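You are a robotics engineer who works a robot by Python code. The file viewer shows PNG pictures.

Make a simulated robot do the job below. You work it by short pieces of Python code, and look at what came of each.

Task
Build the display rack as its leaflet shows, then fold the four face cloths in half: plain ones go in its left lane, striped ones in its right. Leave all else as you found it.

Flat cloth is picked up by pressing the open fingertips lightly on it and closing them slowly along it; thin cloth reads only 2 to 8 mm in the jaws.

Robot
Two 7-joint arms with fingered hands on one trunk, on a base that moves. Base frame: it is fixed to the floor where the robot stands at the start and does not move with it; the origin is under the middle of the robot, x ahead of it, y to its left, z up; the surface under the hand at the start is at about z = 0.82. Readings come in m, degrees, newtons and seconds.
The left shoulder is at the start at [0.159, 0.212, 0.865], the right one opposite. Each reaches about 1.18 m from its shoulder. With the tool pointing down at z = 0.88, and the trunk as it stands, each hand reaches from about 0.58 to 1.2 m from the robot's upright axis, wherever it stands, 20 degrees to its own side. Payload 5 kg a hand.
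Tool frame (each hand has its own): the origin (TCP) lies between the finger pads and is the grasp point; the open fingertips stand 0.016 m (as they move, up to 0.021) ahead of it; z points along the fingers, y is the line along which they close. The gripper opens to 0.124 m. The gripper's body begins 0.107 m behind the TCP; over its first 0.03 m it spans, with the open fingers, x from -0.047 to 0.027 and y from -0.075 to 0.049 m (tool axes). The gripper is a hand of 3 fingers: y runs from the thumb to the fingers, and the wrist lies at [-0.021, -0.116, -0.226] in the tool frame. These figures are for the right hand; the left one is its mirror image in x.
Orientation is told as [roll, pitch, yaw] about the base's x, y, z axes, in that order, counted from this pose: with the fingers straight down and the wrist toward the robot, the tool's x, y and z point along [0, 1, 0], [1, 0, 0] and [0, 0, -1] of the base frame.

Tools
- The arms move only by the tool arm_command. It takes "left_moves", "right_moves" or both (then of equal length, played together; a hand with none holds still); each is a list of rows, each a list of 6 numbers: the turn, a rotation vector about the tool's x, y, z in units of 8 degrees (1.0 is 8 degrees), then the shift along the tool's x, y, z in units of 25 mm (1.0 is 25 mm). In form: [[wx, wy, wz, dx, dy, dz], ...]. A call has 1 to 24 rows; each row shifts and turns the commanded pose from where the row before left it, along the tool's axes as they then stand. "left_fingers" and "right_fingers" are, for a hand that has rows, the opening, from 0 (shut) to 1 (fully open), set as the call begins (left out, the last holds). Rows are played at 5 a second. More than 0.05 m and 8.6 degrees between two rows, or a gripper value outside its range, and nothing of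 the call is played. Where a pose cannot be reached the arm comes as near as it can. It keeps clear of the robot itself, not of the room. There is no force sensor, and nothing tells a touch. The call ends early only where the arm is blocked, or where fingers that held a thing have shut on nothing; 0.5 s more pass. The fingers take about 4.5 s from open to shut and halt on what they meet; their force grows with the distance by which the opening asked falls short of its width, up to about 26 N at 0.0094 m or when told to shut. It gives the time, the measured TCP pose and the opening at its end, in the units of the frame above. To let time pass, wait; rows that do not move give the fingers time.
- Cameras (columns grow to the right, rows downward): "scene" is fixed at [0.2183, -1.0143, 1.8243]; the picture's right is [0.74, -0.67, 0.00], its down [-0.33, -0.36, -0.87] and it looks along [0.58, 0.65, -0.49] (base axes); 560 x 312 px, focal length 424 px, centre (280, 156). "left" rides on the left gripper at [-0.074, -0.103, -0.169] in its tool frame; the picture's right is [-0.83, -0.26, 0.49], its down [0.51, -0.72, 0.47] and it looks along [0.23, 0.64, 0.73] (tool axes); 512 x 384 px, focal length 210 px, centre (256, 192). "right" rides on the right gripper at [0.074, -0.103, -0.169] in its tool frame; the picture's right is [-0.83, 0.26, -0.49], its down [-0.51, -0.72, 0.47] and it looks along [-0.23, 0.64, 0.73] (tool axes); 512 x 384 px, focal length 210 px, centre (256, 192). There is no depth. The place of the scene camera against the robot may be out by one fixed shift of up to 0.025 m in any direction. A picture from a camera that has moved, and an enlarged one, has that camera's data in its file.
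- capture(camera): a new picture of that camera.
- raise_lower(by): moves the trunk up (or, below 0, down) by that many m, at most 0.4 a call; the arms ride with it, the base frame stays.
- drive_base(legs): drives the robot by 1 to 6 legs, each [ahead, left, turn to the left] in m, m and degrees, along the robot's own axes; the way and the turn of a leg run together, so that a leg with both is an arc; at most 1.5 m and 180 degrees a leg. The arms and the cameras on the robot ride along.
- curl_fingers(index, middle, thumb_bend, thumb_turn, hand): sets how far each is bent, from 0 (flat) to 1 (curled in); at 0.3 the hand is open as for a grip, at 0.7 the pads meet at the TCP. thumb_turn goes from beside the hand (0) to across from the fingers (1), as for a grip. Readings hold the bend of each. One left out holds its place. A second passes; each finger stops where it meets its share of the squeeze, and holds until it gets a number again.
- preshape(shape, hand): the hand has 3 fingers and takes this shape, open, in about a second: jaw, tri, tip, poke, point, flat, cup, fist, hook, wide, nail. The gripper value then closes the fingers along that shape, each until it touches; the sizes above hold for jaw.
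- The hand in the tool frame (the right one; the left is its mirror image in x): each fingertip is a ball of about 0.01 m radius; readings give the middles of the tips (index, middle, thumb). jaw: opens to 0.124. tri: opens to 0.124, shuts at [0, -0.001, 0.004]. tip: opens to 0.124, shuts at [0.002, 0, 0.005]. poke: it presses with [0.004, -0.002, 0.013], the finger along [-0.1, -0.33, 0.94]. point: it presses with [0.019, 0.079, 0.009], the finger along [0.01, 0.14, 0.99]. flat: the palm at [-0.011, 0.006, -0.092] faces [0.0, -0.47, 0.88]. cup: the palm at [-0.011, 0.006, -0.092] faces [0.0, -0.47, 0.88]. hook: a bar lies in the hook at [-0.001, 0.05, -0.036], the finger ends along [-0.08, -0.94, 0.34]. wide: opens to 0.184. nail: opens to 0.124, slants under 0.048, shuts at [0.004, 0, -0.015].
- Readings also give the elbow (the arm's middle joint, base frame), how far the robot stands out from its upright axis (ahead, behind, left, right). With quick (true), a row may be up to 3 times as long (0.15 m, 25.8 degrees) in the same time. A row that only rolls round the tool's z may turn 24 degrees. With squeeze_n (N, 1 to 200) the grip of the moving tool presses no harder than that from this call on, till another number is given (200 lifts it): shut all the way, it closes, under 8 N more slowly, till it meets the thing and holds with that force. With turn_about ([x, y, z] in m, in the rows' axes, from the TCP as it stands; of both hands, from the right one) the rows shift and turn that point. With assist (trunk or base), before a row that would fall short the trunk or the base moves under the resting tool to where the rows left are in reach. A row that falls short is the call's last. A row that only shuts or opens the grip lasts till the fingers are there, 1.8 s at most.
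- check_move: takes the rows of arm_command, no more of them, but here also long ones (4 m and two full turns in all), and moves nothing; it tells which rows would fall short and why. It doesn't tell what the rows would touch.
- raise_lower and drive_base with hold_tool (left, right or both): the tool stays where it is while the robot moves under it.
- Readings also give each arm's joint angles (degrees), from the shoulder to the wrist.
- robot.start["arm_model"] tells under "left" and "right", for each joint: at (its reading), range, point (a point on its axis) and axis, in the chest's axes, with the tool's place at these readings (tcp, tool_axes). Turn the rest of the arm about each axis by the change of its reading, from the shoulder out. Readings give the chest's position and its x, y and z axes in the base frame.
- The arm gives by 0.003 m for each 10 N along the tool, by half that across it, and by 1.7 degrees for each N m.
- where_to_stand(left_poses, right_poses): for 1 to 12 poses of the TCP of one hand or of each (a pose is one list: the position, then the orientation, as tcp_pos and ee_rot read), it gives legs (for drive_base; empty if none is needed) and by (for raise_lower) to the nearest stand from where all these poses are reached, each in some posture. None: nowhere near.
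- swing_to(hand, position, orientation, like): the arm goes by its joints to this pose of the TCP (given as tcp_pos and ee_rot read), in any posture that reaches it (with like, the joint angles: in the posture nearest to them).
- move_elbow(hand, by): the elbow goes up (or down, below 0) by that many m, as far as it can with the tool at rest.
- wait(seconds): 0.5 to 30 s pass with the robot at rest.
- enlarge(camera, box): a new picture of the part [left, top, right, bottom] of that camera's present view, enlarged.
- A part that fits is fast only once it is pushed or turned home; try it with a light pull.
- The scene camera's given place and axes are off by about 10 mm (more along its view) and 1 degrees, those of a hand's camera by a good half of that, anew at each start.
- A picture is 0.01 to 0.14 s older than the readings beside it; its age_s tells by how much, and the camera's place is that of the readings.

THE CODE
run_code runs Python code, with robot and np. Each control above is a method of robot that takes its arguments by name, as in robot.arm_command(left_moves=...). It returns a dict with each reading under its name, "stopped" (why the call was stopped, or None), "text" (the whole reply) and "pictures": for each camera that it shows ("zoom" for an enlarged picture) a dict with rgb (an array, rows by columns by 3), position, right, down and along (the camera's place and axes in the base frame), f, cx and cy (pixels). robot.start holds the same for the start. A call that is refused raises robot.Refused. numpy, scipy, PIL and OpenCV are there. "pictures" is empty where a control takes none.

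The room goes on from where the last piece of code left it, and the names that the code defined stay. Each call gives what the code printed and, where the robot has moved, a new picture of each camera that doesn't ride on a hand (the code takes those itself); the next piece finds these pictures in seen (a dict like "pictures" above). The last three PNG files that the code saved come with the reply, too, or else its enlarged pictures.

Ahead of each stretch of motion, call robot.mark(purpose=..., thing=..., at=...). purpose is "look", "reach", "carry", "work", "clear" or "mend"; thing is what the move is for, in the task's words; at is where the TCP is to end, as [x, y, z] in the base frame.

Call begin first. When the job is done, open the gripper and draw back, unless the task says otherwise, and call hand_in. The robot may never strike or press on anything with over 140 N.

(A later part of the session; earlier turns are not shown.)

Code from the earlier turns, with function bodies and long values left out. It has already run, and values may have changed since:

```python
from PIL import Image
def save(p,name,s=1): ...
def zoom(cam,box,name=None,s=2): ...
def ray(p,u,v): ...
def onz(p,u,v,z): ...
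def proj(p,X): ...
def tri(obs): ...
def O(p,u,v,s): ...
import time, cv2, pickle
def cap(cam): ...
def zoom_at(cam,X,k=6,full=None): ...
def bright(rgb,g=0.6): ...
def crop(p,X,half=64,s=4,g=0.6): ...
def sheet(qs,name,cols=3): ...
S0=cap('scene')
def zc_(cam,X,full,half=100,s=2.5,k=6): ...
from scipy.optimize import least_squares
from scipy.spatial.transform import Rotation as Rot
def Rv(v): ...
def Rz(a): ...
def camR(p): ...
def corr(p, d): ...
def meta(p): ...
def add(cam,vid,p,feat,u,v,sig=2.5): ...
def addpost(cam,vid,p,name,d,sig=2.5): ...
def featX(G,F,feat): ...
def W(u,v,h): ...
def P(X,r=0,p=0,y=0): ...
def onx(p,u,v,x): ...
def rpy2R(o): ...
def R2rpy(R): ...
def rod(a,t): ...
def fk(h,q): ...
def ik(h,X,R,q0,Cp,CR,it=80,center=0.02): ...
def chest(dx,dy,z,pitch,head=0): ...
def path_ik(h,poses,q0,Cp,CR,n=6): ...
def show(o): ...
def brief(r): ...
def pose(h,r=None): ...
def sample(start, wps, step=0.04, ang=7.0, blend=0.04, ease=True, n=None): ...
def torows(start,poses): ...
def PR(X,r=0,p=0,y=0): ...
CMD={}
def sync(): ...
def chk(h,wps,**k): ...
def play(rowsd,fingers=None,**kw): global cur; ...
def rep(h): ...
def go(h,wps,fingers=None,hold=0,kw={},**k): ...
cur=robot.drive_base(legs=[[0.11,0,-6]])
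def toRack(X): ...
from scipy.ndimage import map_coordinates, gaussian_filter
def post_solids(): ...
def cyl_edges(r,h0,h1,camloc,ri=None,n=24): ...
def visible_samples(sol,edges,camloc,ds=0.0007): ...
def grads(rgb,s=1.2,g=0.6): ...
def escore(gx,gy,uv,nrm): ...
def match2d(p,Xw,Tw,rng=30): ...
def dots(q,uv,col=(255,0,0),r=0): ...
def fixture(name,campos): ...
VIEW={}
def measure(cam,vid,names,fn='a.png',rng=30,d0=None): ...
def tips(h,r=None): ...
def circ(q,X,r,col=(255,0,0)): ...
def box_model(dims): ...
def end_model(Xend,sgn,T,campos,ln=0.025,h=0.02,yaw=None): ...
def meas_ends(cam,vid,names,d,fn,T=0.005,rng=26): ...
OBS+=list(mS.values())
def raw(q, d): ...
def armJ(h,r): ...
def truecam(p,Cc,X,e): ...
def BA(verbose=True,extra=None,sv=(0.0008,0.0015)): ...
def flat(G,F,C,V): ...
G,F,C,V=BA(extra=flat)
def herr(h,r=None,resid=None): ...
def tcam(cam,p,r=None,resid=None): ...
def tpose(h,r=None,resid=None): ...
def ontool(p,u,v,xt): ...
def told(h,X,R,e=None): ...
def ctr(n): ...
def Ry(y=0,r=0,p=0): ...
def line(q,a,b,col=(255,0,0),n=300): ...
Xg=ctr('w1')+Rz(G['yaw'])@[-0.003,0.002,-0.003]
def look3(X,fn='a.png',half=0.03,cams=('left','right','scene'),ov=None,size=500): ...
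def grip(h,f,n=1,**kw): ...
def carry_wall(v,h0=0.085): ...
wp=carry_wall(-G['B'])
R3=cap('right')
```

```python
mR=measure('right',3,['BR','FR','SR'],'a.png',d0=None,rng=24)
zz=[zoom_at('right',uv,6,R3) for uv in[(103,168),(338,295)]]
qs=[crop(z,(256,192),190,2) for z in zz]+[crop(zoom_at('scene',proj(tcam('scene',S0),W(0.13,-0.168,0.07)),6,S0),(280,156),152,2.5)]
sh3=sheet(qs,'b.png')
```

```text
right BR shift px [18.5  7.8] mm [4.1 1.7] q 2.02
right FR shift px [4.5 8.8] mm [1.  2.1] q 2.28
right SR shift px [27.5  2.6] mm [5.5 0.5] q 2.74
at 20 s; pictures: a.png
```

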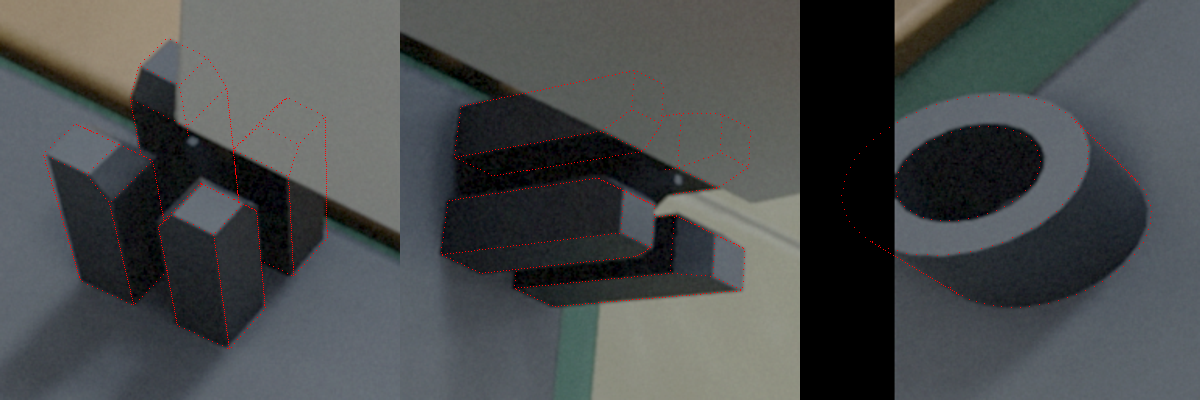

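View /workdir/runs/start0/b.png

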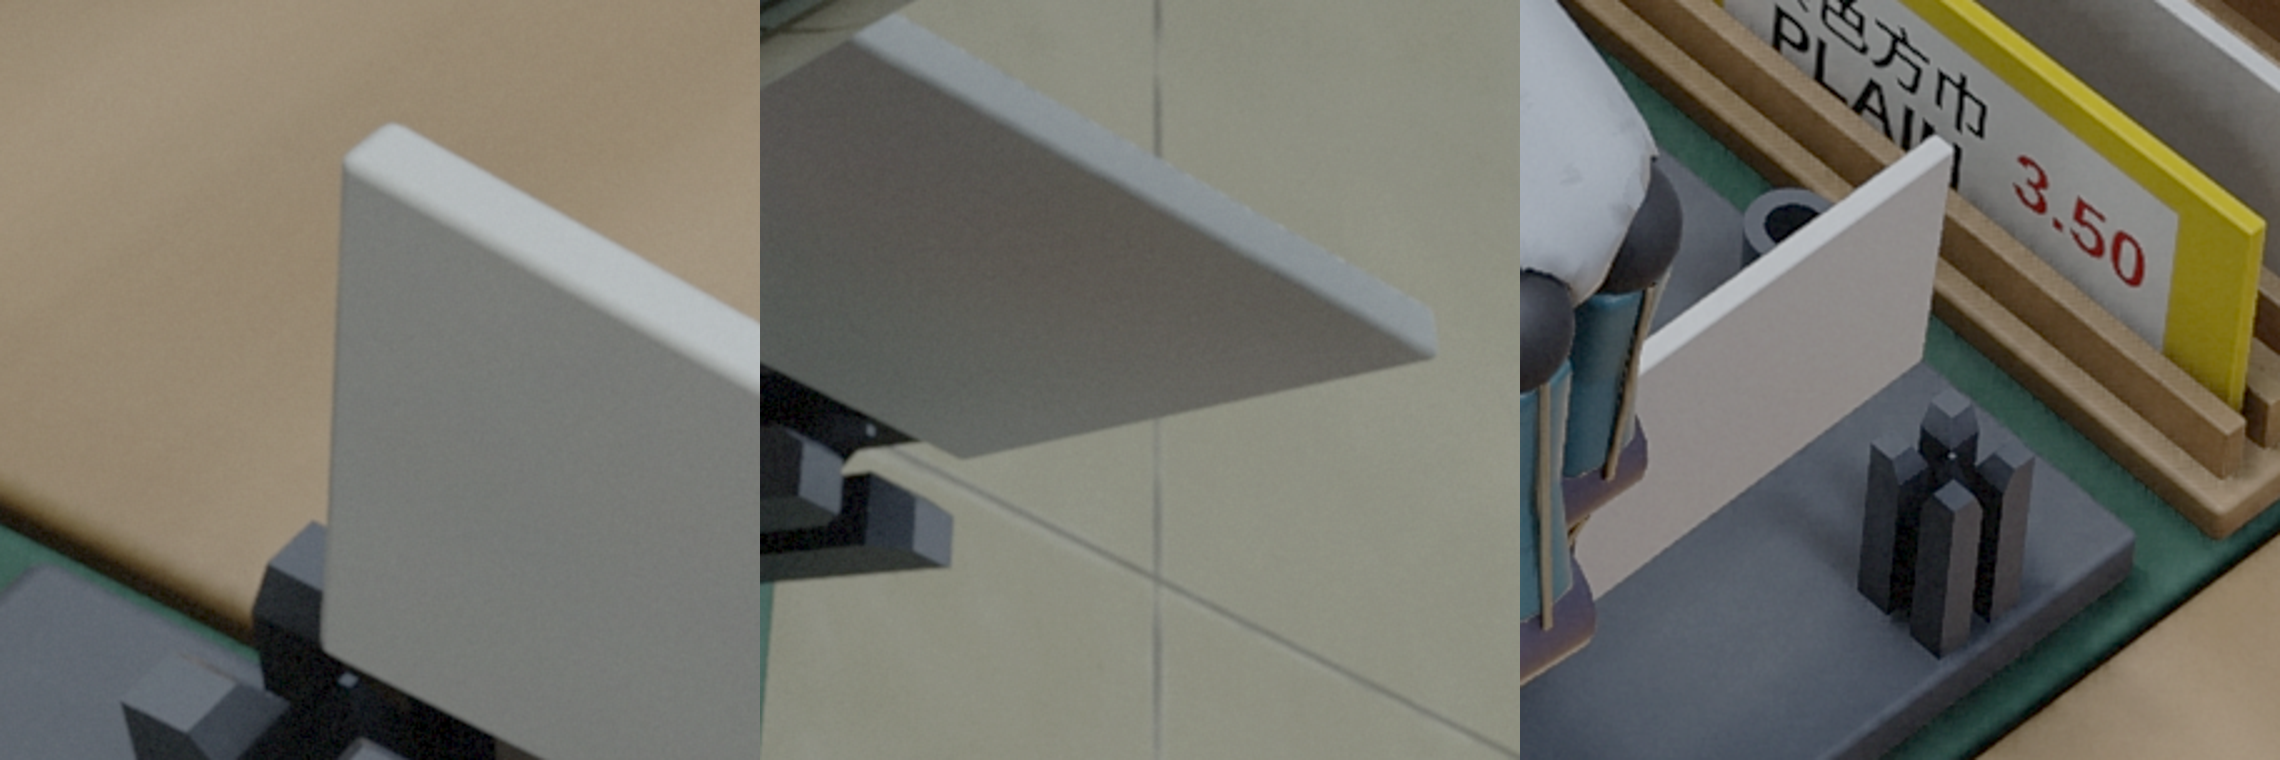

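```python
OBS+=[mR[k] for k in('BR','FR','SR')]
G,F,C,V=BA(extra=flat); yw=np.degrees(G['yaw'])
def edge_obs(pics,model,Xp,Rp,rng,keep=None):
    # for each straight model edge and picture: the best nearby image line
    out=[]
    for ip,(q,gx,gy) in enumerate(pics):
        cl=Rp.T@(q['position']-Xp); sol,ed=model(cl); H_,W_=q['rgb'].shape[:2]
        for ie,(a,b) in enumerate(ed):
            Pp,T=visible_samples(sol,[(a,b)],cl,ds=0.0008)
            if len(Pp)<3: continue
            Xw=Pp@Rp.T+Xp; uv=proj(q,Xw); m=(uv[:,0]>4)&(uv[:,0]<W_-4)&(uv[:,1]>4)&(uv[:,1]<H_-4)
            if keep: m&=keep(Pp,q)
            if m.sum()<3: continue
            Pp,uv=Pp[m],uv[m]; t=uv[-1]-uv[0]; Lp=np.linalg.norm(t)
            if Lp<6: continue
            t/=Lp; nr=np.array([-t[1],t[0]])
            for idx in np.array_split(np.arange(len(Pp)),max(1,min(len(Pp)//3,int(Lp/45)))):
                offs=np.arange(-rng,rng+.01,0.25); U=uv[idx][None]+offs[:,None,None]*nr; c=[U[...,1]-.5,U[...,0]-.5]
                g=np.stack([(map_coordinates(gx[...,k],c,order=1)*nr[0]+map_coordinates(gy[...,k],c,order=1)*nr[1]).mean(1) for k in range(3)],-1)
                s=np.linalg.norm(g,axis=1); j=(s*(1-0.3*(offs/rng)**2)).argmax()
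                if j in(0,len(offs)-1) or s[j]<0.004: continue
                Pm=Pp[idx].mean(0); out.append((ip,Pm,nr,proj(q,Rp@Pm+Xp)@nr+offs[j],min(1,s[j]/0.02)*min(1,Lp/30)))
    return out
def solve_pose(pics,obs,Xp,Rp,prior,scal=None,X0=None,R0=None):
    X0=Xp if X0 is None else X0; R0=Rp if R0 is None else R0
    def res(x):
        R=R0@Rv(x[3:6]); X=X0+R0@x[:3]; s=np.array([1,1+x[6],1+x[7]])
        return np.r_[[(proj(pics[ip][0],R@(Pm*s)+X)@nr-d)*w/0.5 for ip,Pm,nr,d,w in obs],x/prior]
    s=least_squares(res,np.r_[R0.T@(Xp-X0),Rot.from_matrix(R0.T@Rp).as_rotvec(),0,0],loss='cauchy',f_scale=1.5,x_scale=1e-3); x=s.x
    return X0+R0@x[:3],R0@Rv(x[3:6]),x[6:],np.sqrt(np.diag(np.linalg.pinv(s.jac.T@s.jac))),np.median(np.abs(s.fun[:len(obs)]))*0.5
def prep(q): return (q,)+grads(q['rgb'],1.2)
PT=np.array([[0,1,0],[1,0,0],[0,0,-1.]])
def fit_box(qs,dims,Xp,Rp,keep=None,free=(1e-5,1e-5),fn='a.png',coarse=30,prior=(0.004,0.004,0.004,0.05,0.15,0.05),model=None):
    pics=[prep(q) for q in qs]; dims=np.array(dims,float); X0,R0=Xp.copy(),Rp.copy(); pr=np.r_[prior,free]
    mod=model or (lambda cl:box_model(dims))
    def samples(q):
        cl=Rp.T@(q['position']-Xp); Pp,T=visible_samples(*mod(cl),cl); uv=proj(q,Pp@Rp.T+Xp); H_,W_=q['rgb'].shape[:2]
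        m=(uv[:,0]>4)&(uv[:,0]<W_-4)&(uv[:,1]>4)&(uv[:,1]<H_-4)
        if keep: m&=keep(Pp,q)
        return Pp[m],T[m]
    if coarse:
        obs=[]
        for ip,q in enumerate(qs):
            Pp,T=samples(q)
            if len(Pp)<10: continue
            sh,_,uv=match2d(q,Pp@Rp.T+Xp,T@Rp.T,coarse); Pm=Pp.mean(0); u=proj(q,Rp@Pm+Xp)+sh
            obs+=[(ip,Pm,np.array(n_),u@n_,0.15) for n_ in([1.,0],[0,1.])]
        Xp,Rp,_,_,_=solve_pose(pics,obs,Xp,Rp,np.r_[prior,1e-5,1e-5],X0=X0,R0=R0)
    for rng in(12,8,5,3):
        obs=edge_obs(pics,mod,Xp,Rp,rng,keep); Xp,Rp,s,sd,med=solve_pose(pics,obs,Xp,Rp,pr,X0=X0,R0=R0); dims[1:]*=1+s
    print('fit n',len(obs),'med px',round(med,2),'sd mm',(sd[:3]*1000).round(2),'deg',np.degrees(sd[3:6]).round(2),'dims',dims)
    if fn:
        out=[]
        for q in qs:
            q2=dict(q); im=Image.fromarray(bright(q['rgb'])); s=1.5; q2['rgb']=np.array(im.resize((int(im.width*s),int(im.height*s)),Image.BICUBIC))
            dots(q2,proj(q,samples(q)[0]@Rp.T+Xp)*s); cv=np.zeros((576,768,3),np.uint8); r_=q2['rgb'][:576,:768]; cv[:r_.shape[0],:r_.shape[1]]=r_; q2['rgb']=cv; out.append(q2)
        sheet(out,fn,cols=2)
    return Xp,Rp,dims
def inrack(Xp,Rp,Rtgt):
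    return toRack(Xp),np.degrees(Rot.from_matrix(Rz(-G['yaw'])@Rp@Rtgt.T@Rz(G['yaw'])).as_rotvec())
Xt,Rt=tpose('right',resid=V[('right',3)]); Xp0,Rp0=Xt+Rt@[-0.002,-0.001,-0.002],Rt@PT
qs=[tcam('right',z,resid=V[('right',3)]) for z in zz]+[tcam('scene',zoom_at('scene',proj(tcam('scene',S0),W(0.13,-0.168,0.09)),6,S0))]
keep=lambda P_,q:np.abs(P_[:,1])>0.075
Xp,Rp,dims=fit_box(qs,(0.005,0.2864,0.06),Xp0,Rp0,keep,free=(0.002,0.05))
print('in tool',Rt.T@(Xp-Xt),np.degrees(Rot.from_matrix(Rt.T@Rp@PT.T).as_rotvec())); print(inrack(Xp,Rp,Ry(-90)@PT))
```

```text
x=0.8013(1.3) y=-0.3280(1.9) z=0.8358(1.5) yaw=-0.0538(3.0) A=0.1472(0.3) B=0.1683(0.3) hc=0.0389(0.2) hp=0.0404(0.2) w=0.0109(0.0) g=0.0032(0.1) su=0.1743(0.4) sv=0.1002(0.2) hs=0.0276(0.2)
scene [13.1  2.4  1.7] [-1.2  -0.11  0.14]
left [-0.1 -2.5  2. ] [ 0.19 -0.18  0.3 ]
right [6.8 2.4 8.8] [-0.4   0.12  0.46]
qleft [ 0.04 -0.06  0.02  0.05 -0.07 -0.02 -0.05] [ 0.2 -0.1 -0. ]
qright [ 0.11 -0.04  0.09  0.12 -0.15 -0.02  0.09] [-0.2  0.1  0. ]
('left', 0) err [-0.  -0.6 -0.1] [ 0.11 -0.08 -0.08] resid [ 0.  -0.  -0.5] [0.01 0.03 0.01]
('left', 1) err [ 0.1 -0.7  1. ] [ 0.07 -0.16 -0.15] resid [ 0.1 -0.   0.5] [ 0.   -0.04 -0.02]
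('right', 0) err [-1.   0.5  1.2] [-0.06 -0.31 -0.15] resid [-0.3 -0.  -0.2] [ 0.01 -0.   -0.06]
('right', 1) err [-0.2  1.   1.7] [-0.09 -0.33 -0.04] resid [-0.4  0.2 -0.1] [ 0.03 -0.04 -0.08]
('right', 2) err [0.4 1.7 3.1] [-0.04 -0.22  0.04] resid [-0.1  0.3  0.3] [-0.01  0.04 -0.02]
('right', 3) err [1.6 0.5 2.1] [-0.09 -0.31  0.35] resid [ 0.7 -0.4  0. ] [0.   0.03 0.25]
rms 0.4798295600132615
fit n 40 med px 0.41 sd mm [0.13 0.38 0.23] deg [0.11 0.14 0.07] dims [0.005  0.285  0.0561]
in tool [-0.0027 -0.0014 -0.0003] [ 2.4622  2.8448 -0.5264]
(array([-0.0039, -0.167 ,  0.1169]), array([ 2.4889, -3.2582,  0.67  ]))
at 20 s; pictures: a.png
```

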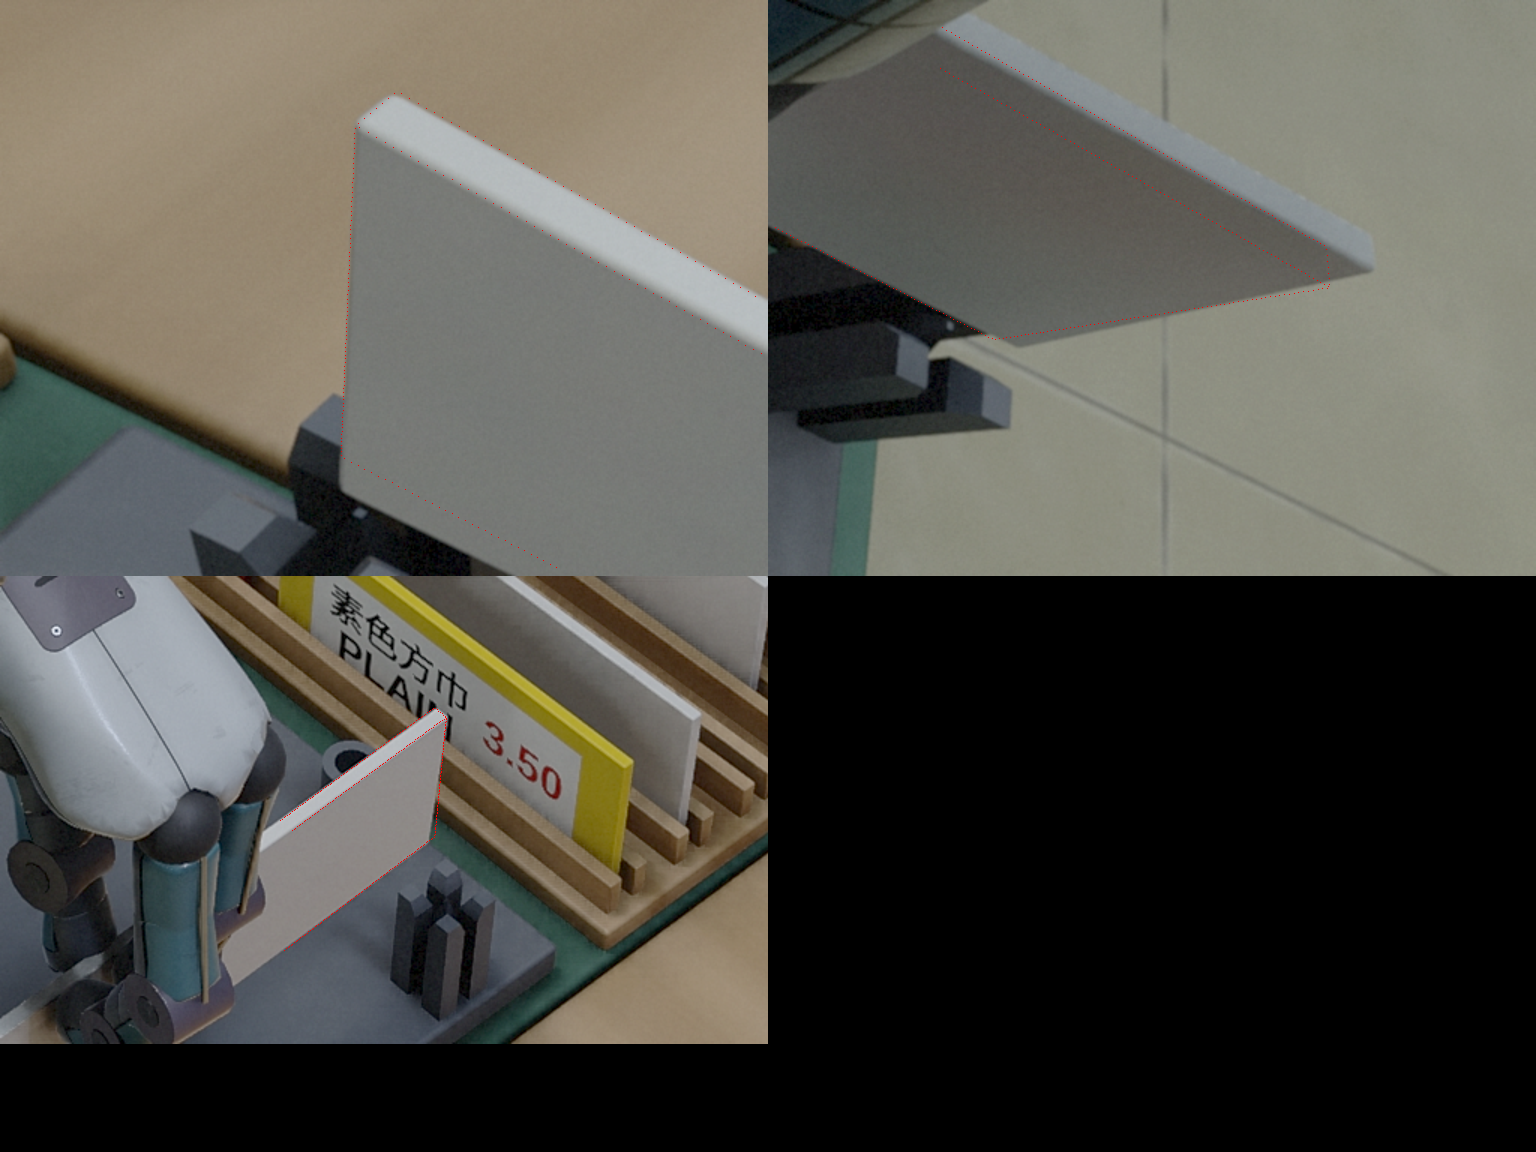

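```python
def pnp(cl,dims,Xp,Rp,free=(1e-5,1e-5),prior=(0.01,0.01,0.01,0.3,0.3,0.3)):
    # cl: (camera, (sx,sy,top?), u, v, sigma)
    d0=np.array(dims,float)
    def res(x):
        R=Rp@Rv(x[3:6]); X=Xp+Rp@x[:3]; d=d0*[1,1+x[6],1+x[7]]
        return np.r_[np.ravel([(proj(q,X+R@[s[0]*d[0]/2,s[1]*d[1]/2,0 if s[2] else -d[2]])-[u,v])/sg for q,s,u,v,sg in cl]),x/np.r_[prior,free]]
    s=least_squares(res,np.zeros(8),x_scale=1e-3); x=s.x; print('pnp res',s.fun[:-8].round(1))
    return Xp+Rp@x[:3],Rp@Rv(x[3:6]),d0*[1,1+x[6],1+x[7]]
a,b=[tcam('right',q,resid=V[('right',3)]) for q in sh3[:2]]; c=tcam('scene',sh3[2])
Xp,Rp,dims=pnp([(a,(-1,1,1),343,160,3),(a,(1,1,1),393,121,3),(a,(-1,1,0),321,650,3),(b,(-1,-1,1),1437,357,3),(b,(1,-1,1),1434,312,3),(b,(-1,-1,0),963,459,3),(c,(1,1,1),1952,147,3),(c,(-1,1,1),1936,136,3),(c,(1,1,0),1923,359,3)],(0.005,0.2864,0.06),Xp0,Rp0,free=(0.002,0.1)); print(dims)
def report(Xp,Rp,Xt,Rt,Rtgt):
    print('in tool mm',(Rt.T@(Xp-Xt)*1000).round(1),'deg',np.degrees(Rot.from_matrix(Rt.T@Rp@PT.T).as_rotvec()).round(2)); a,b=inrack(Xp,Rp,Rtgt); print('in rack',a,b.round(2))
report(Xp,Rp,Xt,Rt,Ry(-90)@PT)
Xp,Rp,dims=fit_box(qs,dims,Xp,Rp,keep,free=(0.002,0.05),coarse=0)
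report(Xp,Rp,Xt,Rt,Ry(-90)@PT)
```

```text
pnp res [-1.   0.8  1.  -0.8 -0.2 -0.4  0.8  1.5 -0.7 -1.7 -0.2  0.1  0.4  1.2
 -0.9 -0.6 -0.6  0.3]
[0.005  0.2864 0.0595]
in tool mm [-3.3 -0.6 -3. ] deg [ 4.16  1.63 -0.8 ]
in rack [-0.0045 -0.1678  0.1195] [ 4.19 -2.04  0.95]
fit n 49 med px 0.26 sd mm [0.11 0.25 0.16] deg [0.07 0.1  0.05] dims [0.005  0.2847 0.0592]
in tool mm [-2.5 -0.8 -3.2] deg [ 4.37  1.4  -0.69]
in rack [-0.0036 -0.1676  0.1197] [ 4.39 -1.81  0.84]
at 20 s; pictures: a.png
```

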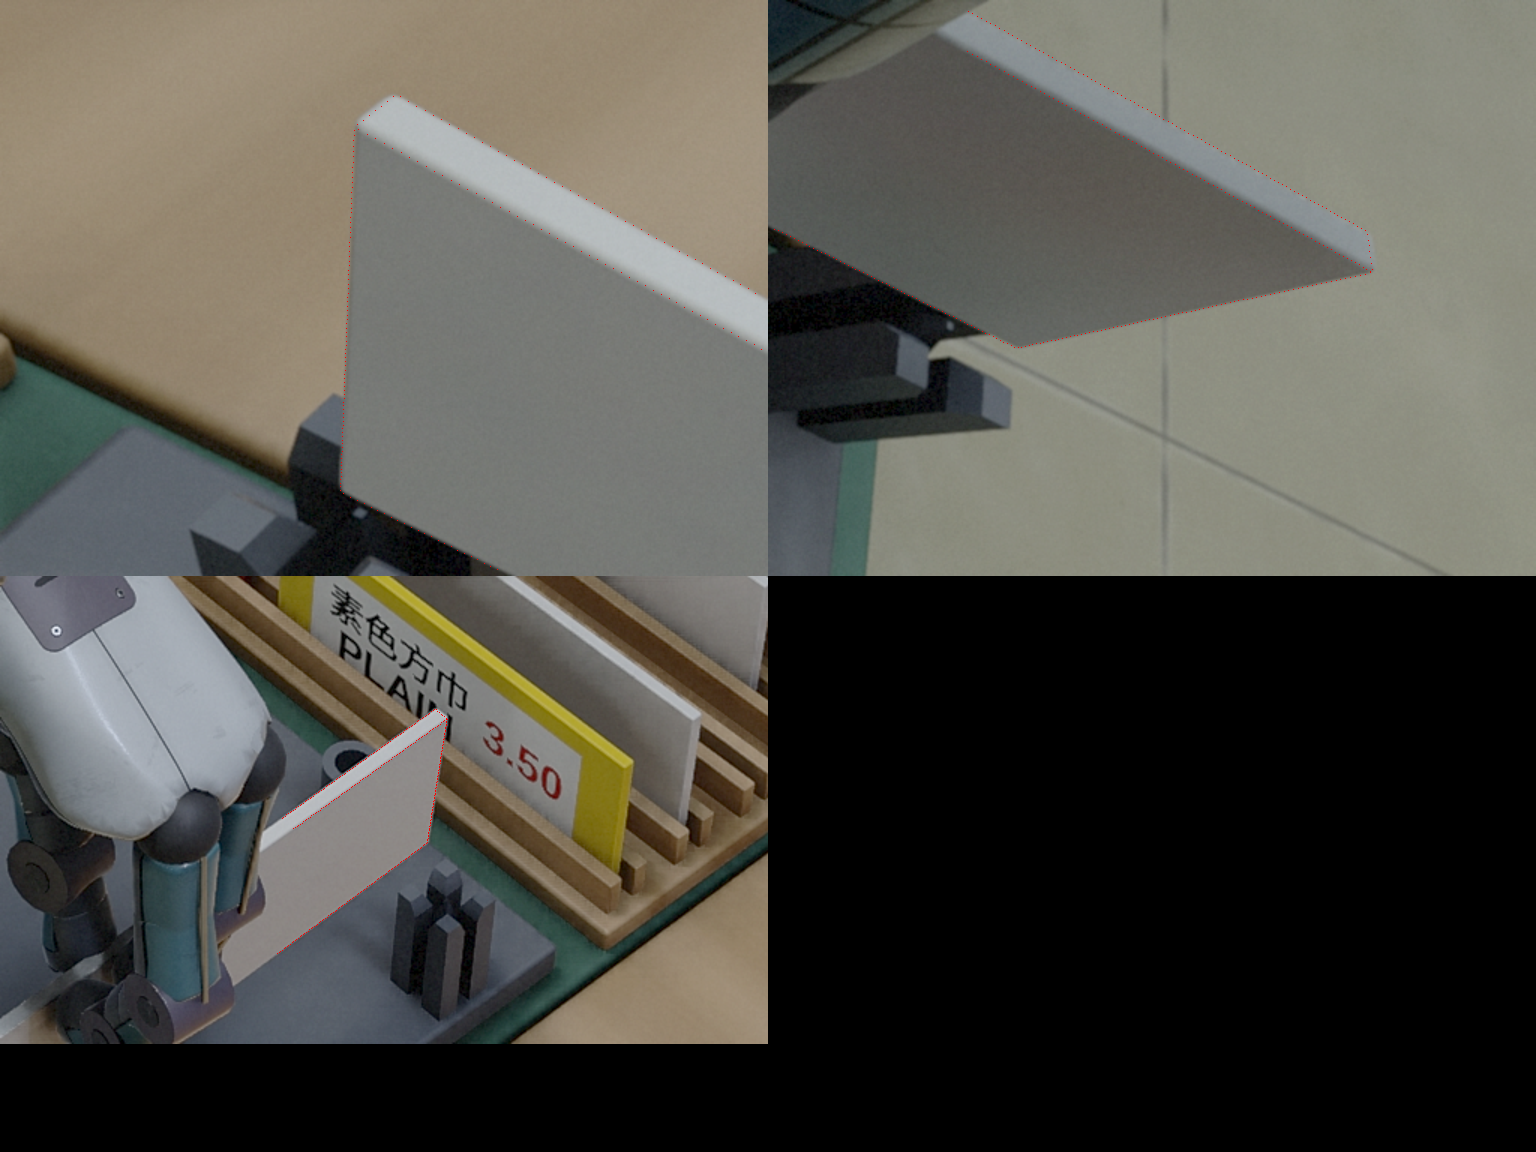

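```python
def cmd_for(h,Xp,Rp,Xn,Rn):
    # the command that moves a held thing from (Xp,Rp) to (Xn,Rn)
    D=Rn@Rp.T; X,R=CMD[h]; return (Xn+D@(X-Xp),D@R)
Rw=Ry(-90)@PT; HP=0.060
T=cmd_for('right',Xp,Rp,W(0,-G['B'],G['hp']+HP+0.003),Rw)
chk('right',[T],step=0.008,ang=2)
chk('right',[T,(T[0]-[0,0,0.05],T[1])],step=0.02)
```

```text
4 rows; every row is in reach
right fingertips at the last pose, as now bent (base frame): [[0.799, -0.506, 0.931], [0.777, -0.506, 0.931], [0.793, -0.487, 0.931]]
5 rows; every row is in reach
right fingertips at the last pose, as now bent (base frame): [[0.799, -0.506, 0.881], [0.777, -0.506, 0.881], [0.793, -0.487, 0.881]]
at 20 s; pictures: scene
```

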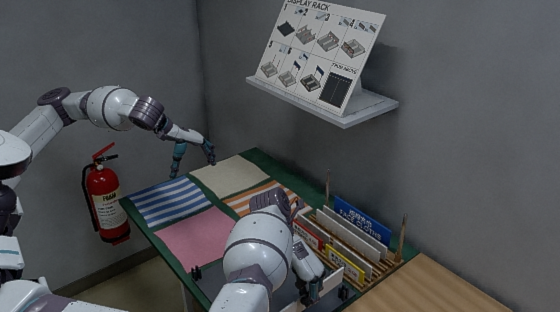

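```python
INH=(Rt.T@(Xp-Xt),Rt.T@Rp); RES={'right':V[('right',3)],'left':V[('left',1)]}
go('right',[T],step=0.008,ang=2)
NV=[10]
def loc(cam,names,fn=None,rng=14,occl=None,keepobs=True):
    full=cap(cam); fc=tcam(cam,full,resid=RES[cam]); qs=[]; ob=[]; NV[0]+=1; vid=NV[0]
    VIEW[(cam,vid)]=dict(r={k:v for k,v in cur.items() if k!='pictures'})
    for n in names:
        Xw,Tw,feat=fixture(n,fc['position']); 
        if occl is not None:
            m=occl(Xw,fc['position']); Xw,Tw=Xw[m],Tw[m]
            if len(Xw)<30: continue
        Xc=Xw.mean(0); uv0=proj(fc,Xc)
        if not(0<uv0[0]<512 and 0<uv0[1]<384) or (Xc-fc['position'])@fc['along']<0.02: continue
        z=zoom_at(cam,uv0,min(6,200/np.ptp(proj(fc,Xw),axis=0).max()),full); zc=tcam(cam,z,resid=RES[cam]); sh,ql,uv=match2d(zc,Xw,Tw,rng)
        u,v=proj(zc,featX(G,None,feat))+sh; print(n,sh.round(1),'q',round(ql,2),end='; ')
        if ql>1.5: ob.append((cam,vid,meta(z),u,v,feat,0.7))
        half=int(max(40,np.ptp(uv,axis=0).max()*0.65)); q=crop(zc,uv.mean(0)+sh,half,150/half)
        dots(q,(uv+sh-[zc['cx'],zc['cy']])*150/half+[q['cx'],q['cy']]); q['rgb']=cv2.resize(q['rgb'],(300,300)); qs.append(q)
    if fn and qs: sheet(qs,fn,cols=min(5,len(qs)))
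    if ob:
        f=lambda x:np.r_[np.ravel([(proj(tcam(cam,o[2],resid=x),featX(G,None,o[5]))-o[3:5])/o[6] for o in ob]),x/np.r_[[0.001]*3,[0.003]*3]]
        s=least_squares(f,RES[cam],loss='soft_l1',x_scale=1e-3); RES[cam]=s.x
        print('\nresid',(s.x[:3]*1000).round(1),np.degrees(s.x[3:]).round(2),'px',s.fun[:-6].round(1))
        if keepobs: OBS.extend(ob)
    return full
def occluder(boxes):
    def f(Xw,cam):
        vis=np.ones(len(Xw),bool)
        for Xb,Rb,d in boxes:
            o=(Xw-Xb)@Rb; D=(cam-Xw)@Rb; lo=np.array([-d[0]/2,-d[1]/2,-d[2]])-0.0004; hi=np.array([d[0]/2,d[1]/2,0])+0.0004
            with np.errstate(divide='ignore',invalid='ignore'): t1=(lo-o)/D; t2=(hi-o)/D
            vis&=~(np.maximum(np.minimum(t1,t2).max(1),0)<np.minimum(np.maximum(t1,t2).min(1),1))
        return vis
    return f
PLACED=[]
def held(h='right'):
    Xt,Rt=tpose(h,resid=RES[h]); return Xt+Rt@INH[0],Rt@INH[1]
def panel_pics(Xp,Rp,dims,cams=('right',),k=6):
    qs=[]
    for cam in cams:
        full=cap(cam); fc=tcam(cam,full,resid=RES.get(cam))
        for s in(1,-1):
            c=Xp+Rp@np.array([[0,s*dims[1]/2,0],[0,s*dims[1]/2,-dims[2]],[0,s*(dims[1]/2-0.02),-dims[2]/2]]).T.T.reshape(-1,3).T.T[0]*0
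            c=Xp+np.array([[0,s*dims[1]/2,0],[0,s*dims[1]/2,-dims[2]],[0,s*(dims[1]/2-0.02),-dims[2]/2]])@Rp.T; uv=proj(fc,c); m=(uv.max(0)+uv.min(0))/2
            if not(0<m[0]<full['rgb'].shape[1] and 0<m[1]<full['rgb'].shape[0]): continue
            kk=min(k,*(np.array([512,384])*0.72/np.maximum(np.ptp(uv,axis=0),1)))
            qs.append(tcam(cam,zoom_at(cam,m,kk,full),resid=RES.get(cam)))
    return qs
DW=np.array([0.005,0.2853,0.0594])
Xp,Rp=held(); loc('right',['BR','FR','SR'],'b.png',occl=occluder([(Xp,Rp,DW)]))
Xp,Rp=held(); qs=panel_pics(Xp,Rp,DW,('right','scene'))
Xp,Rp,_=fit_box(qs,DW,Xp,Rp,keep,coarse=0); Xt,Rt=tpose('right',resid=RES['right']); report(Xp,Rp,Xt,Rt,Rw)
def bottoms(Xp,Rp,d):
    for s in(1,-1): print('bottom corner',(toRack(Xp+Rp@[0,s*d[1]/2,-d[2]])*1000).round(1))
bottoms(Xp,Rp,DW); print(G['A'],G['B'],G['hp'])
```

```text
t=21.7 right [ 0.7927 -0.4976  0.9344] [-1.6, -4.2, -93.9] gap 0.0022 off [-1.248   1.1937  0.0369] mm [ 0.2 -0.2 -0.1] q [137.7, 55.0, -109.6, 104.1, -112.3, 110.9, -48.5] elbz 1.2169
BR [-3.   3.2] q 2.26; FR [ 0.9 -5. ] q 2.25; 
resid [ 0.5 -0.3  0. ] [-0.01 -0.09 -0.1 ] px [ 0.  -0.1 -0.1  0.1]
fit n 51 med px 0.26 sd mm [0.04 0.08 0.07] deg [0.04 0.07 0.02] dims [0.005  0.2853 0.0594]
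in tool mm [-2.5 -0.6 -2.5] deg [ 4.37  1.43 -0.65]
in rack [-0.0006 -0.1683  0.1032] [ 0.1  -0.24 -0.2 ]
bottom corner [ 142.3 -168.6   44.4]
bottom corner [-143.  -167.7   43.2]
0.1472384166661089 0.16829039649211583 0.04041950699830971
at 22 s; pictures: scene, b.png, a.png
```

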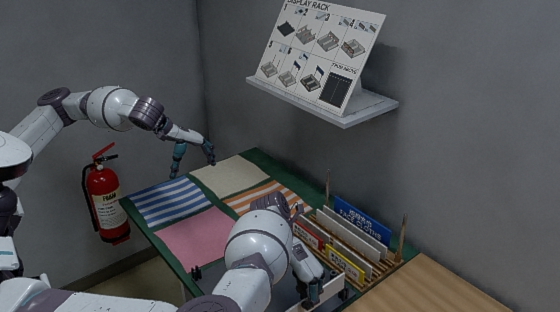

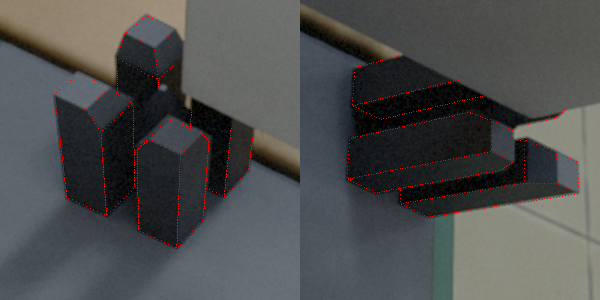

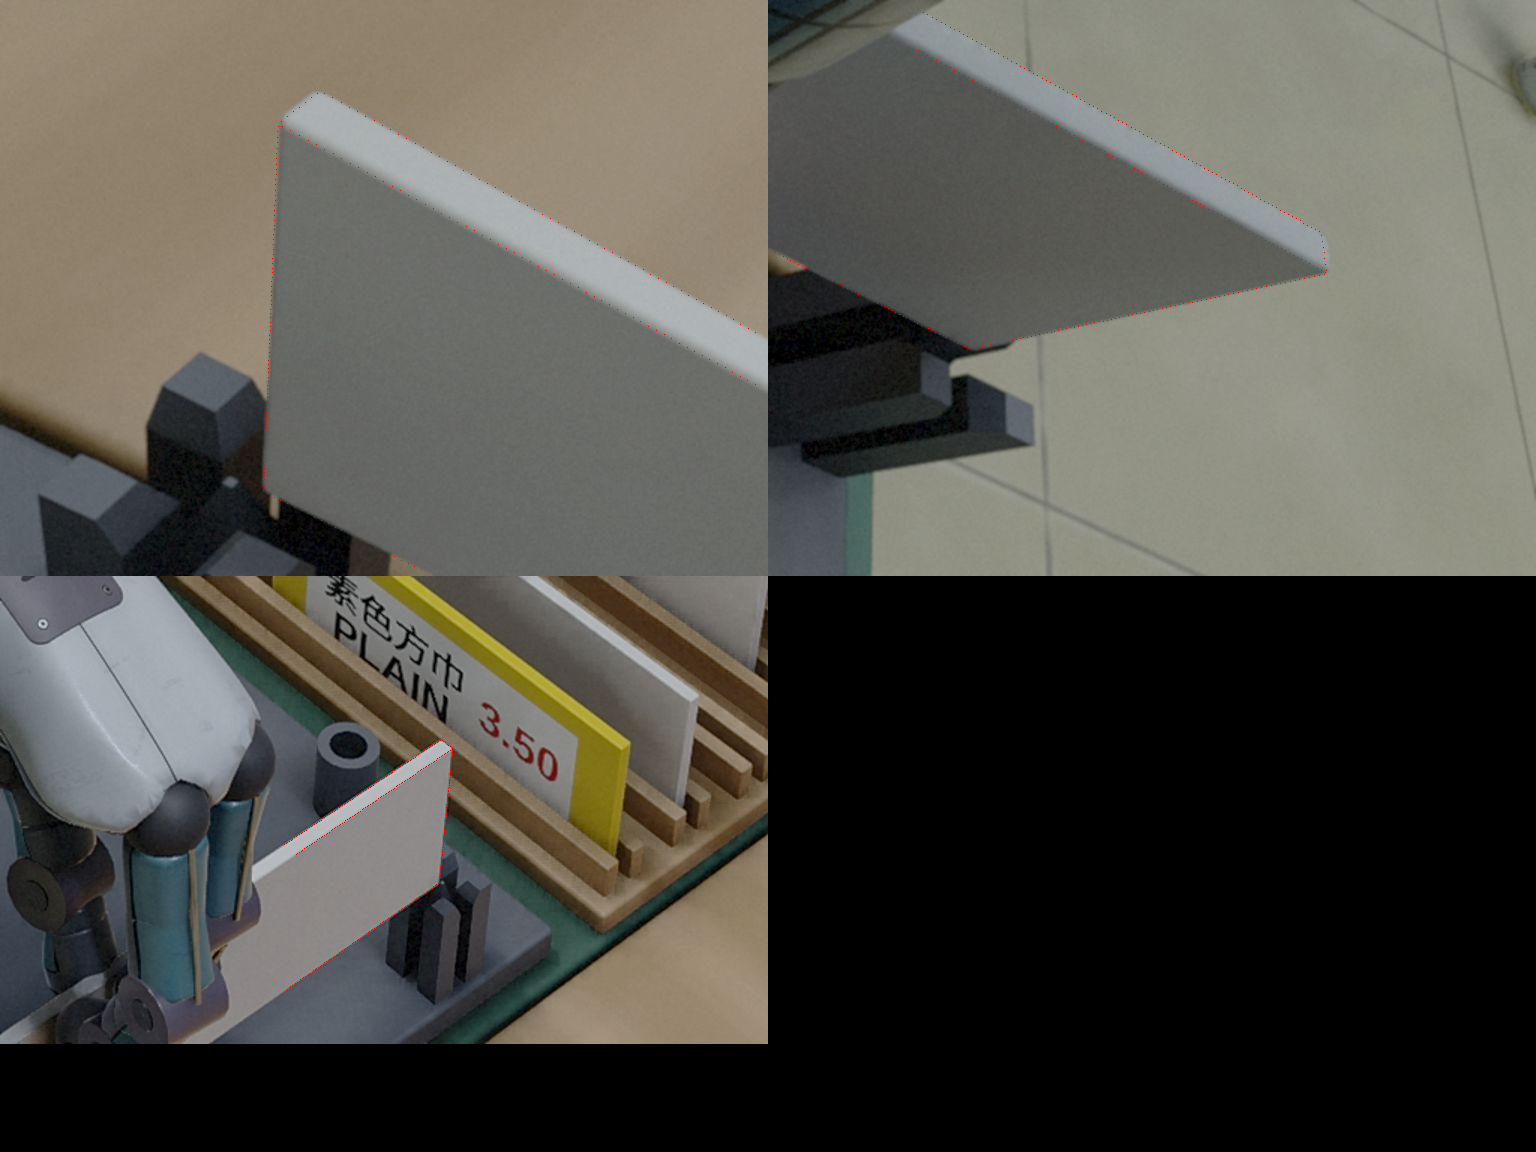

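```python
robot.mark(purpose='work',thing='first long wall into the right posts',at=list(W(0,-G['B'],0.056)))
T=cmd_for('right',Xp,Rp,W(0,-G['B'],0.0594-0.006),Rw); T0=CMD['right']
go('right',[T],step=0.008)
def seat(dims,Rtgt,cams=('right',),posts=(),keep_=None,fn='a.png'):
    global Xp,Rp,INH
    Xp,Rp=held()
    if posts: loc('right',posts,None,occl=occluder([(Xp,Rp,dims)]+PLACED)); Xp,Rp=held()
    qs=panel_pics(Xp,Rp,dims,cams)
    Xp,Rp,_=fit_box(qs,dims,Xp,Rp,keep_ or keep,coarse=0,fn=fn); Xt,Rt=tpose('right',resid=RES['right']); report(Xp,Rp,Xt,Rt,Rtgt); bottoms(Xp,Rp,dims)
    INH=(Rt.T@(Xp-Xt),Rt.T@Rp)
keep2=lambda P_,q:(np.abs(P_[:,1])>0.075)&((P_[:,2]>-0.015)|(np.abs(P_[:,1])<0.115))
seat(DW,Rw,('right','scene'),keep_=keep2)
```

```text
t=23.6 right [ 0.7935 -0.4976  0.8899] [-1.4, -4.4, -93.9] gap 0.001 off [-1.0263  1.2616  5.3635] mm [ 0.1 -0.6 -0.2] q [136.1, 53.8, -114.0, 103.4, -113.2, 106.3, -45.6] elbz 1.2131
fit n 39 med px 0.15 sd mm [0.07 0.13 0.11] deg [0.06 0.11 0.04] dims [0.005  0.2853 0.0594]
in tool mm [-2.9 -0.6 -3.4] deg [ 4.05  0.96 -0.74]
in rack [-0.     -0.168   0.0596] [-0.4   0.05 -0.1 ]
bottom corner [ 142.6 -168.7    0.1]
bottom corner [-142.7 -168.2    0.3]
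at 24 s; pictures: scene, a.png
```

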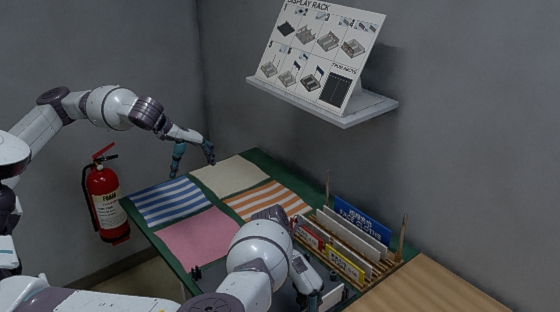

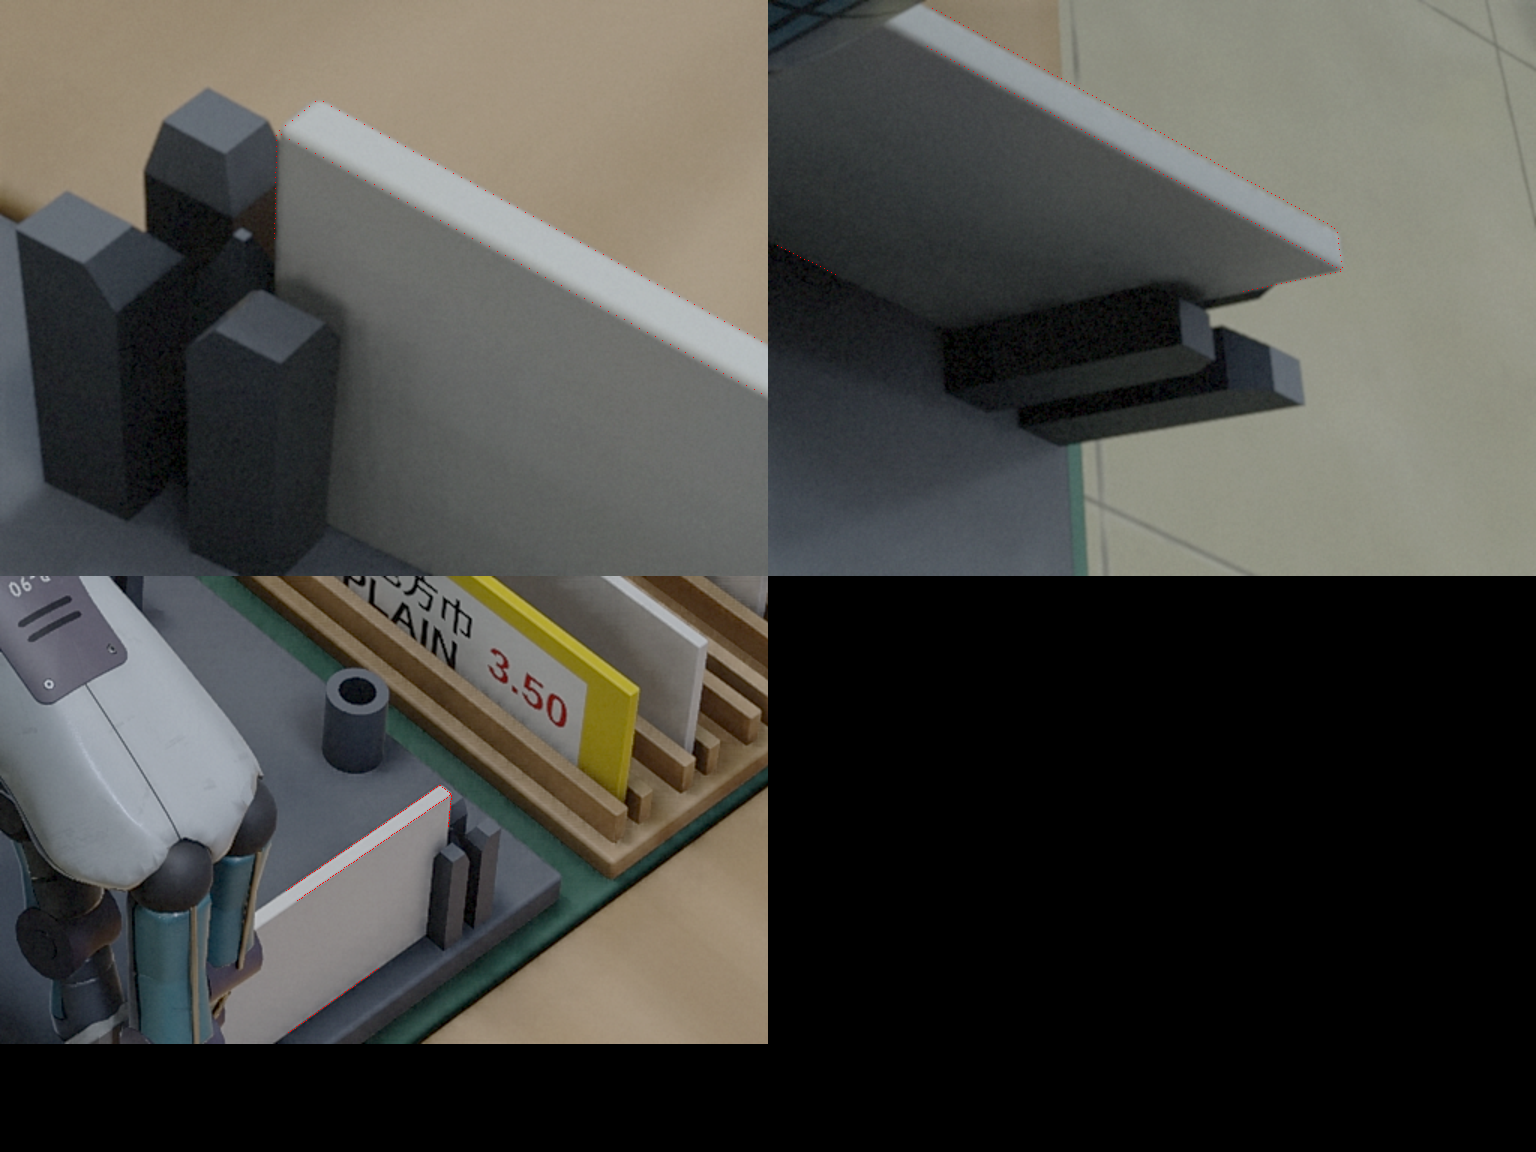

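```python
Tp=CMD['right']
go('right',[(Tp[0]+[0,0,0.0054+0.0025],Tp[1])],n=2,ease=False)
seat(DW,Rw,('right','scene'),keep_=keep2,fn=None); print(cur['right_fingertips'])
```

```text
t=24.5 right [ 0.7933 -0.4977  0.8914] [-1.6, -4.3, -93.9] gap 0.001 off [-1.2263  1.1616 -1.0365] mm [ 0.2 -0.4 -0.3] q [136.3, 53.9, -113.9, 103.6, -113.0, 106.6, -45.8] elbz 1.2139
fit n 39 med px 0.01 sd mm [0.06 0.11 0.1 ] deg [0.05 0.11 0.03] dims [0.005  0.2853 0.0594]
in tool mm [-2.7 -0.8 -3.2] deg [ 3.97  0.72 -0.74]
in rack [ 0.0001 -0.168   0.0608] [-0.38  0.49 -0.13]
bottom corner [ 142.2 -168.7    0.2]
bottom corner [-143.1 -168.     2.7]
[[0.0084, 0.0086, 0.0056], [-0.0161, 0.0088, 0.0046], [0.0001, -0.0113, 0.0033]]
at 24 s; pictures: scene, 175_zoom.png, 176_zoom.png, 178_zoom.png
```

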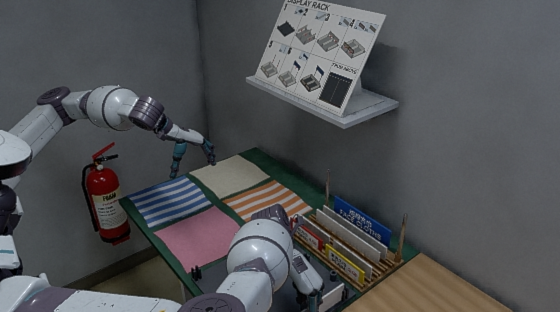

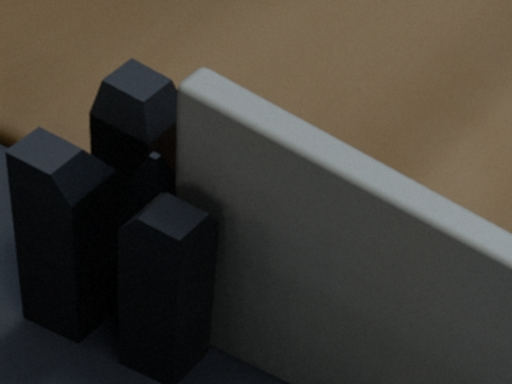

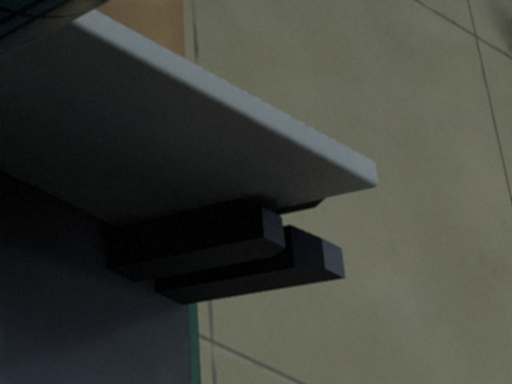

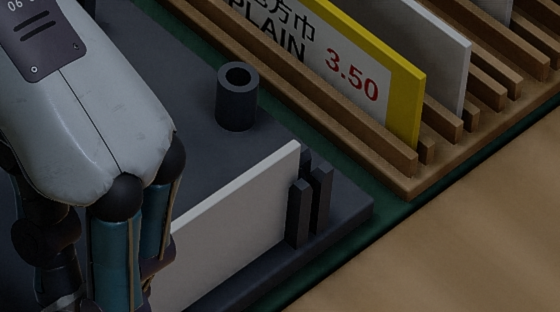

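```python
seat(DW,Rw,('right',),posts=['BR','FR','SR'],keep_=keep2)
measure('scene',0,['FL','SR'],'b.png',rng=10);
```

```text
BR [ 1.3 -1.2] q 2.45; FR [ 2.  -0.5] q 2.54; 
resid [ 0.7 -0.2 -0.4] [-0.01 -0.11 -0.07] px [ 0.  -0.1 -0.1  0.1]
fit n 32 med px 0.22 sd mm [0.34 0.76 0.49] deg [0.41 0.14 0.28] dims [0.005  0.2853 0.0594]
in tool mm [-2.5 -0.7 -3.1] deg [ 3.97  0.61 -0.67]
in rack [ 0.0003 -0.1679  0.0603] [-0.37  0.58 -0.17]
bottom corner [ 142.4 -168.7   -0.5]
bottom corner [-142.9 -167.9    2.4]
scene FL shift px [-0.3 -0.4] mm [-0.2 -0.2] q 1.86
scene SR shift px [-0.2  0.2] mm [-0.1  0.1] q 1.87
at 24 s; pictures: a.png, b.png
```

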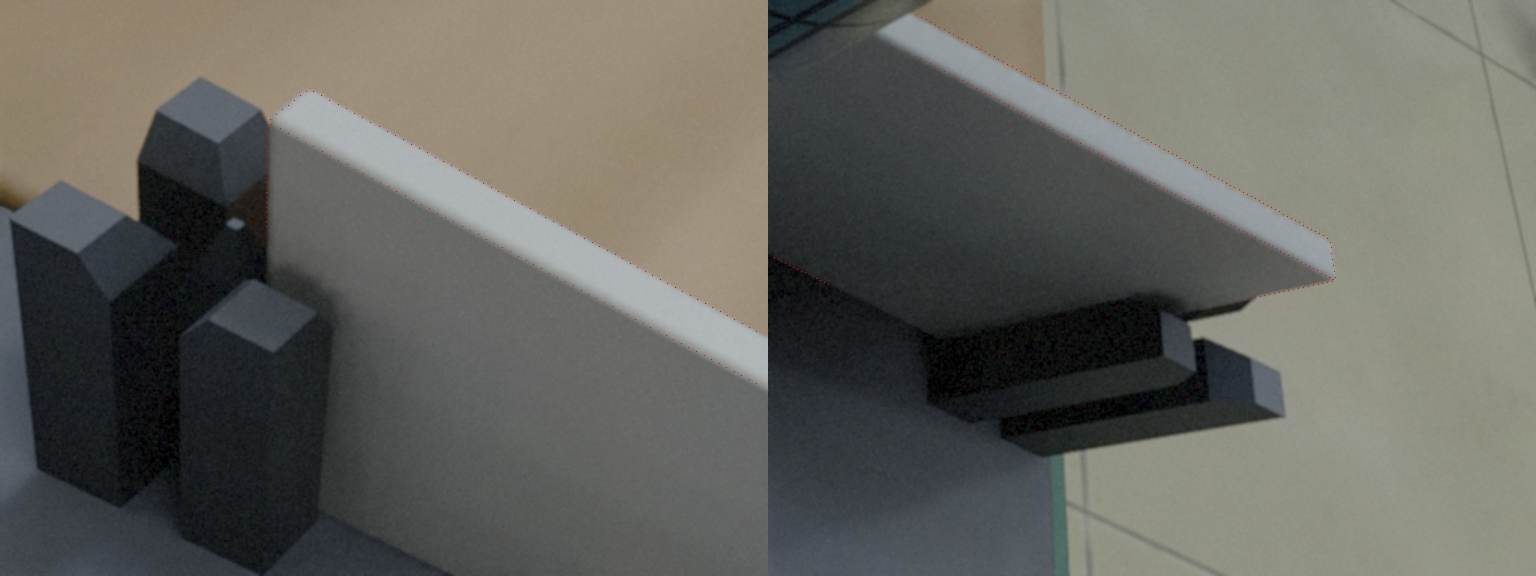

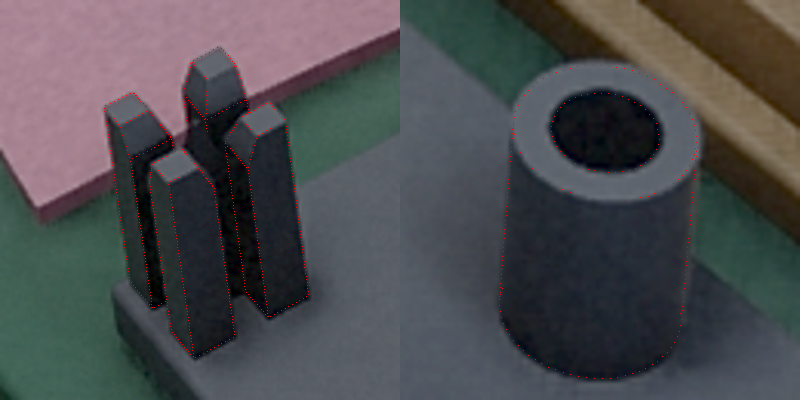

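```python
Tn=(Tp[0]+[0,0,0.0054],Tp[1])
go('right',[(Tn[0]-[0,0,0.016],Tn[1])],n=4,ease=False); print(cur['right_fingertips'])
seat(DW,Rw,('right','scene'),keep_=keep2,fn='b.png')
```

```text
t=25.6 right [ 0.7936 -0.4972  0.8892] [-1.5, -4.7, -93.9] gap 0.0015 off [-0.9263  1.6616 15.2635] mm [-0.2 -0.5 -0.3] q [135.6, 53.6, -113.8, 103.0, -113.4, 106.5, -45.7] elbz 1.211
[[0.0084, 0.0086, 0.0056], [-0.0161, 0.0088, 0.0046], [-0.0001, -0.0099, 0.0029]]
fit n 39 med px 0.2 sd mm [0.07 0.09 0.11] deg [0.06 0.11 0.04] dims [0.005  0.2853 0.0594]
in tool mm [-2.8 -0.3 -4.1] deg [ 4.28  1.09 -0.79]
in rack [ 0.0003 -0.1677  0.0591] [-0.46  0.01 -0.03]
bottom corner [ 142.9 -168.3   -0.3]
bottom corner [-142.4 -168.1   -0.2]
at 26 s; pictures: scene, b.png
```

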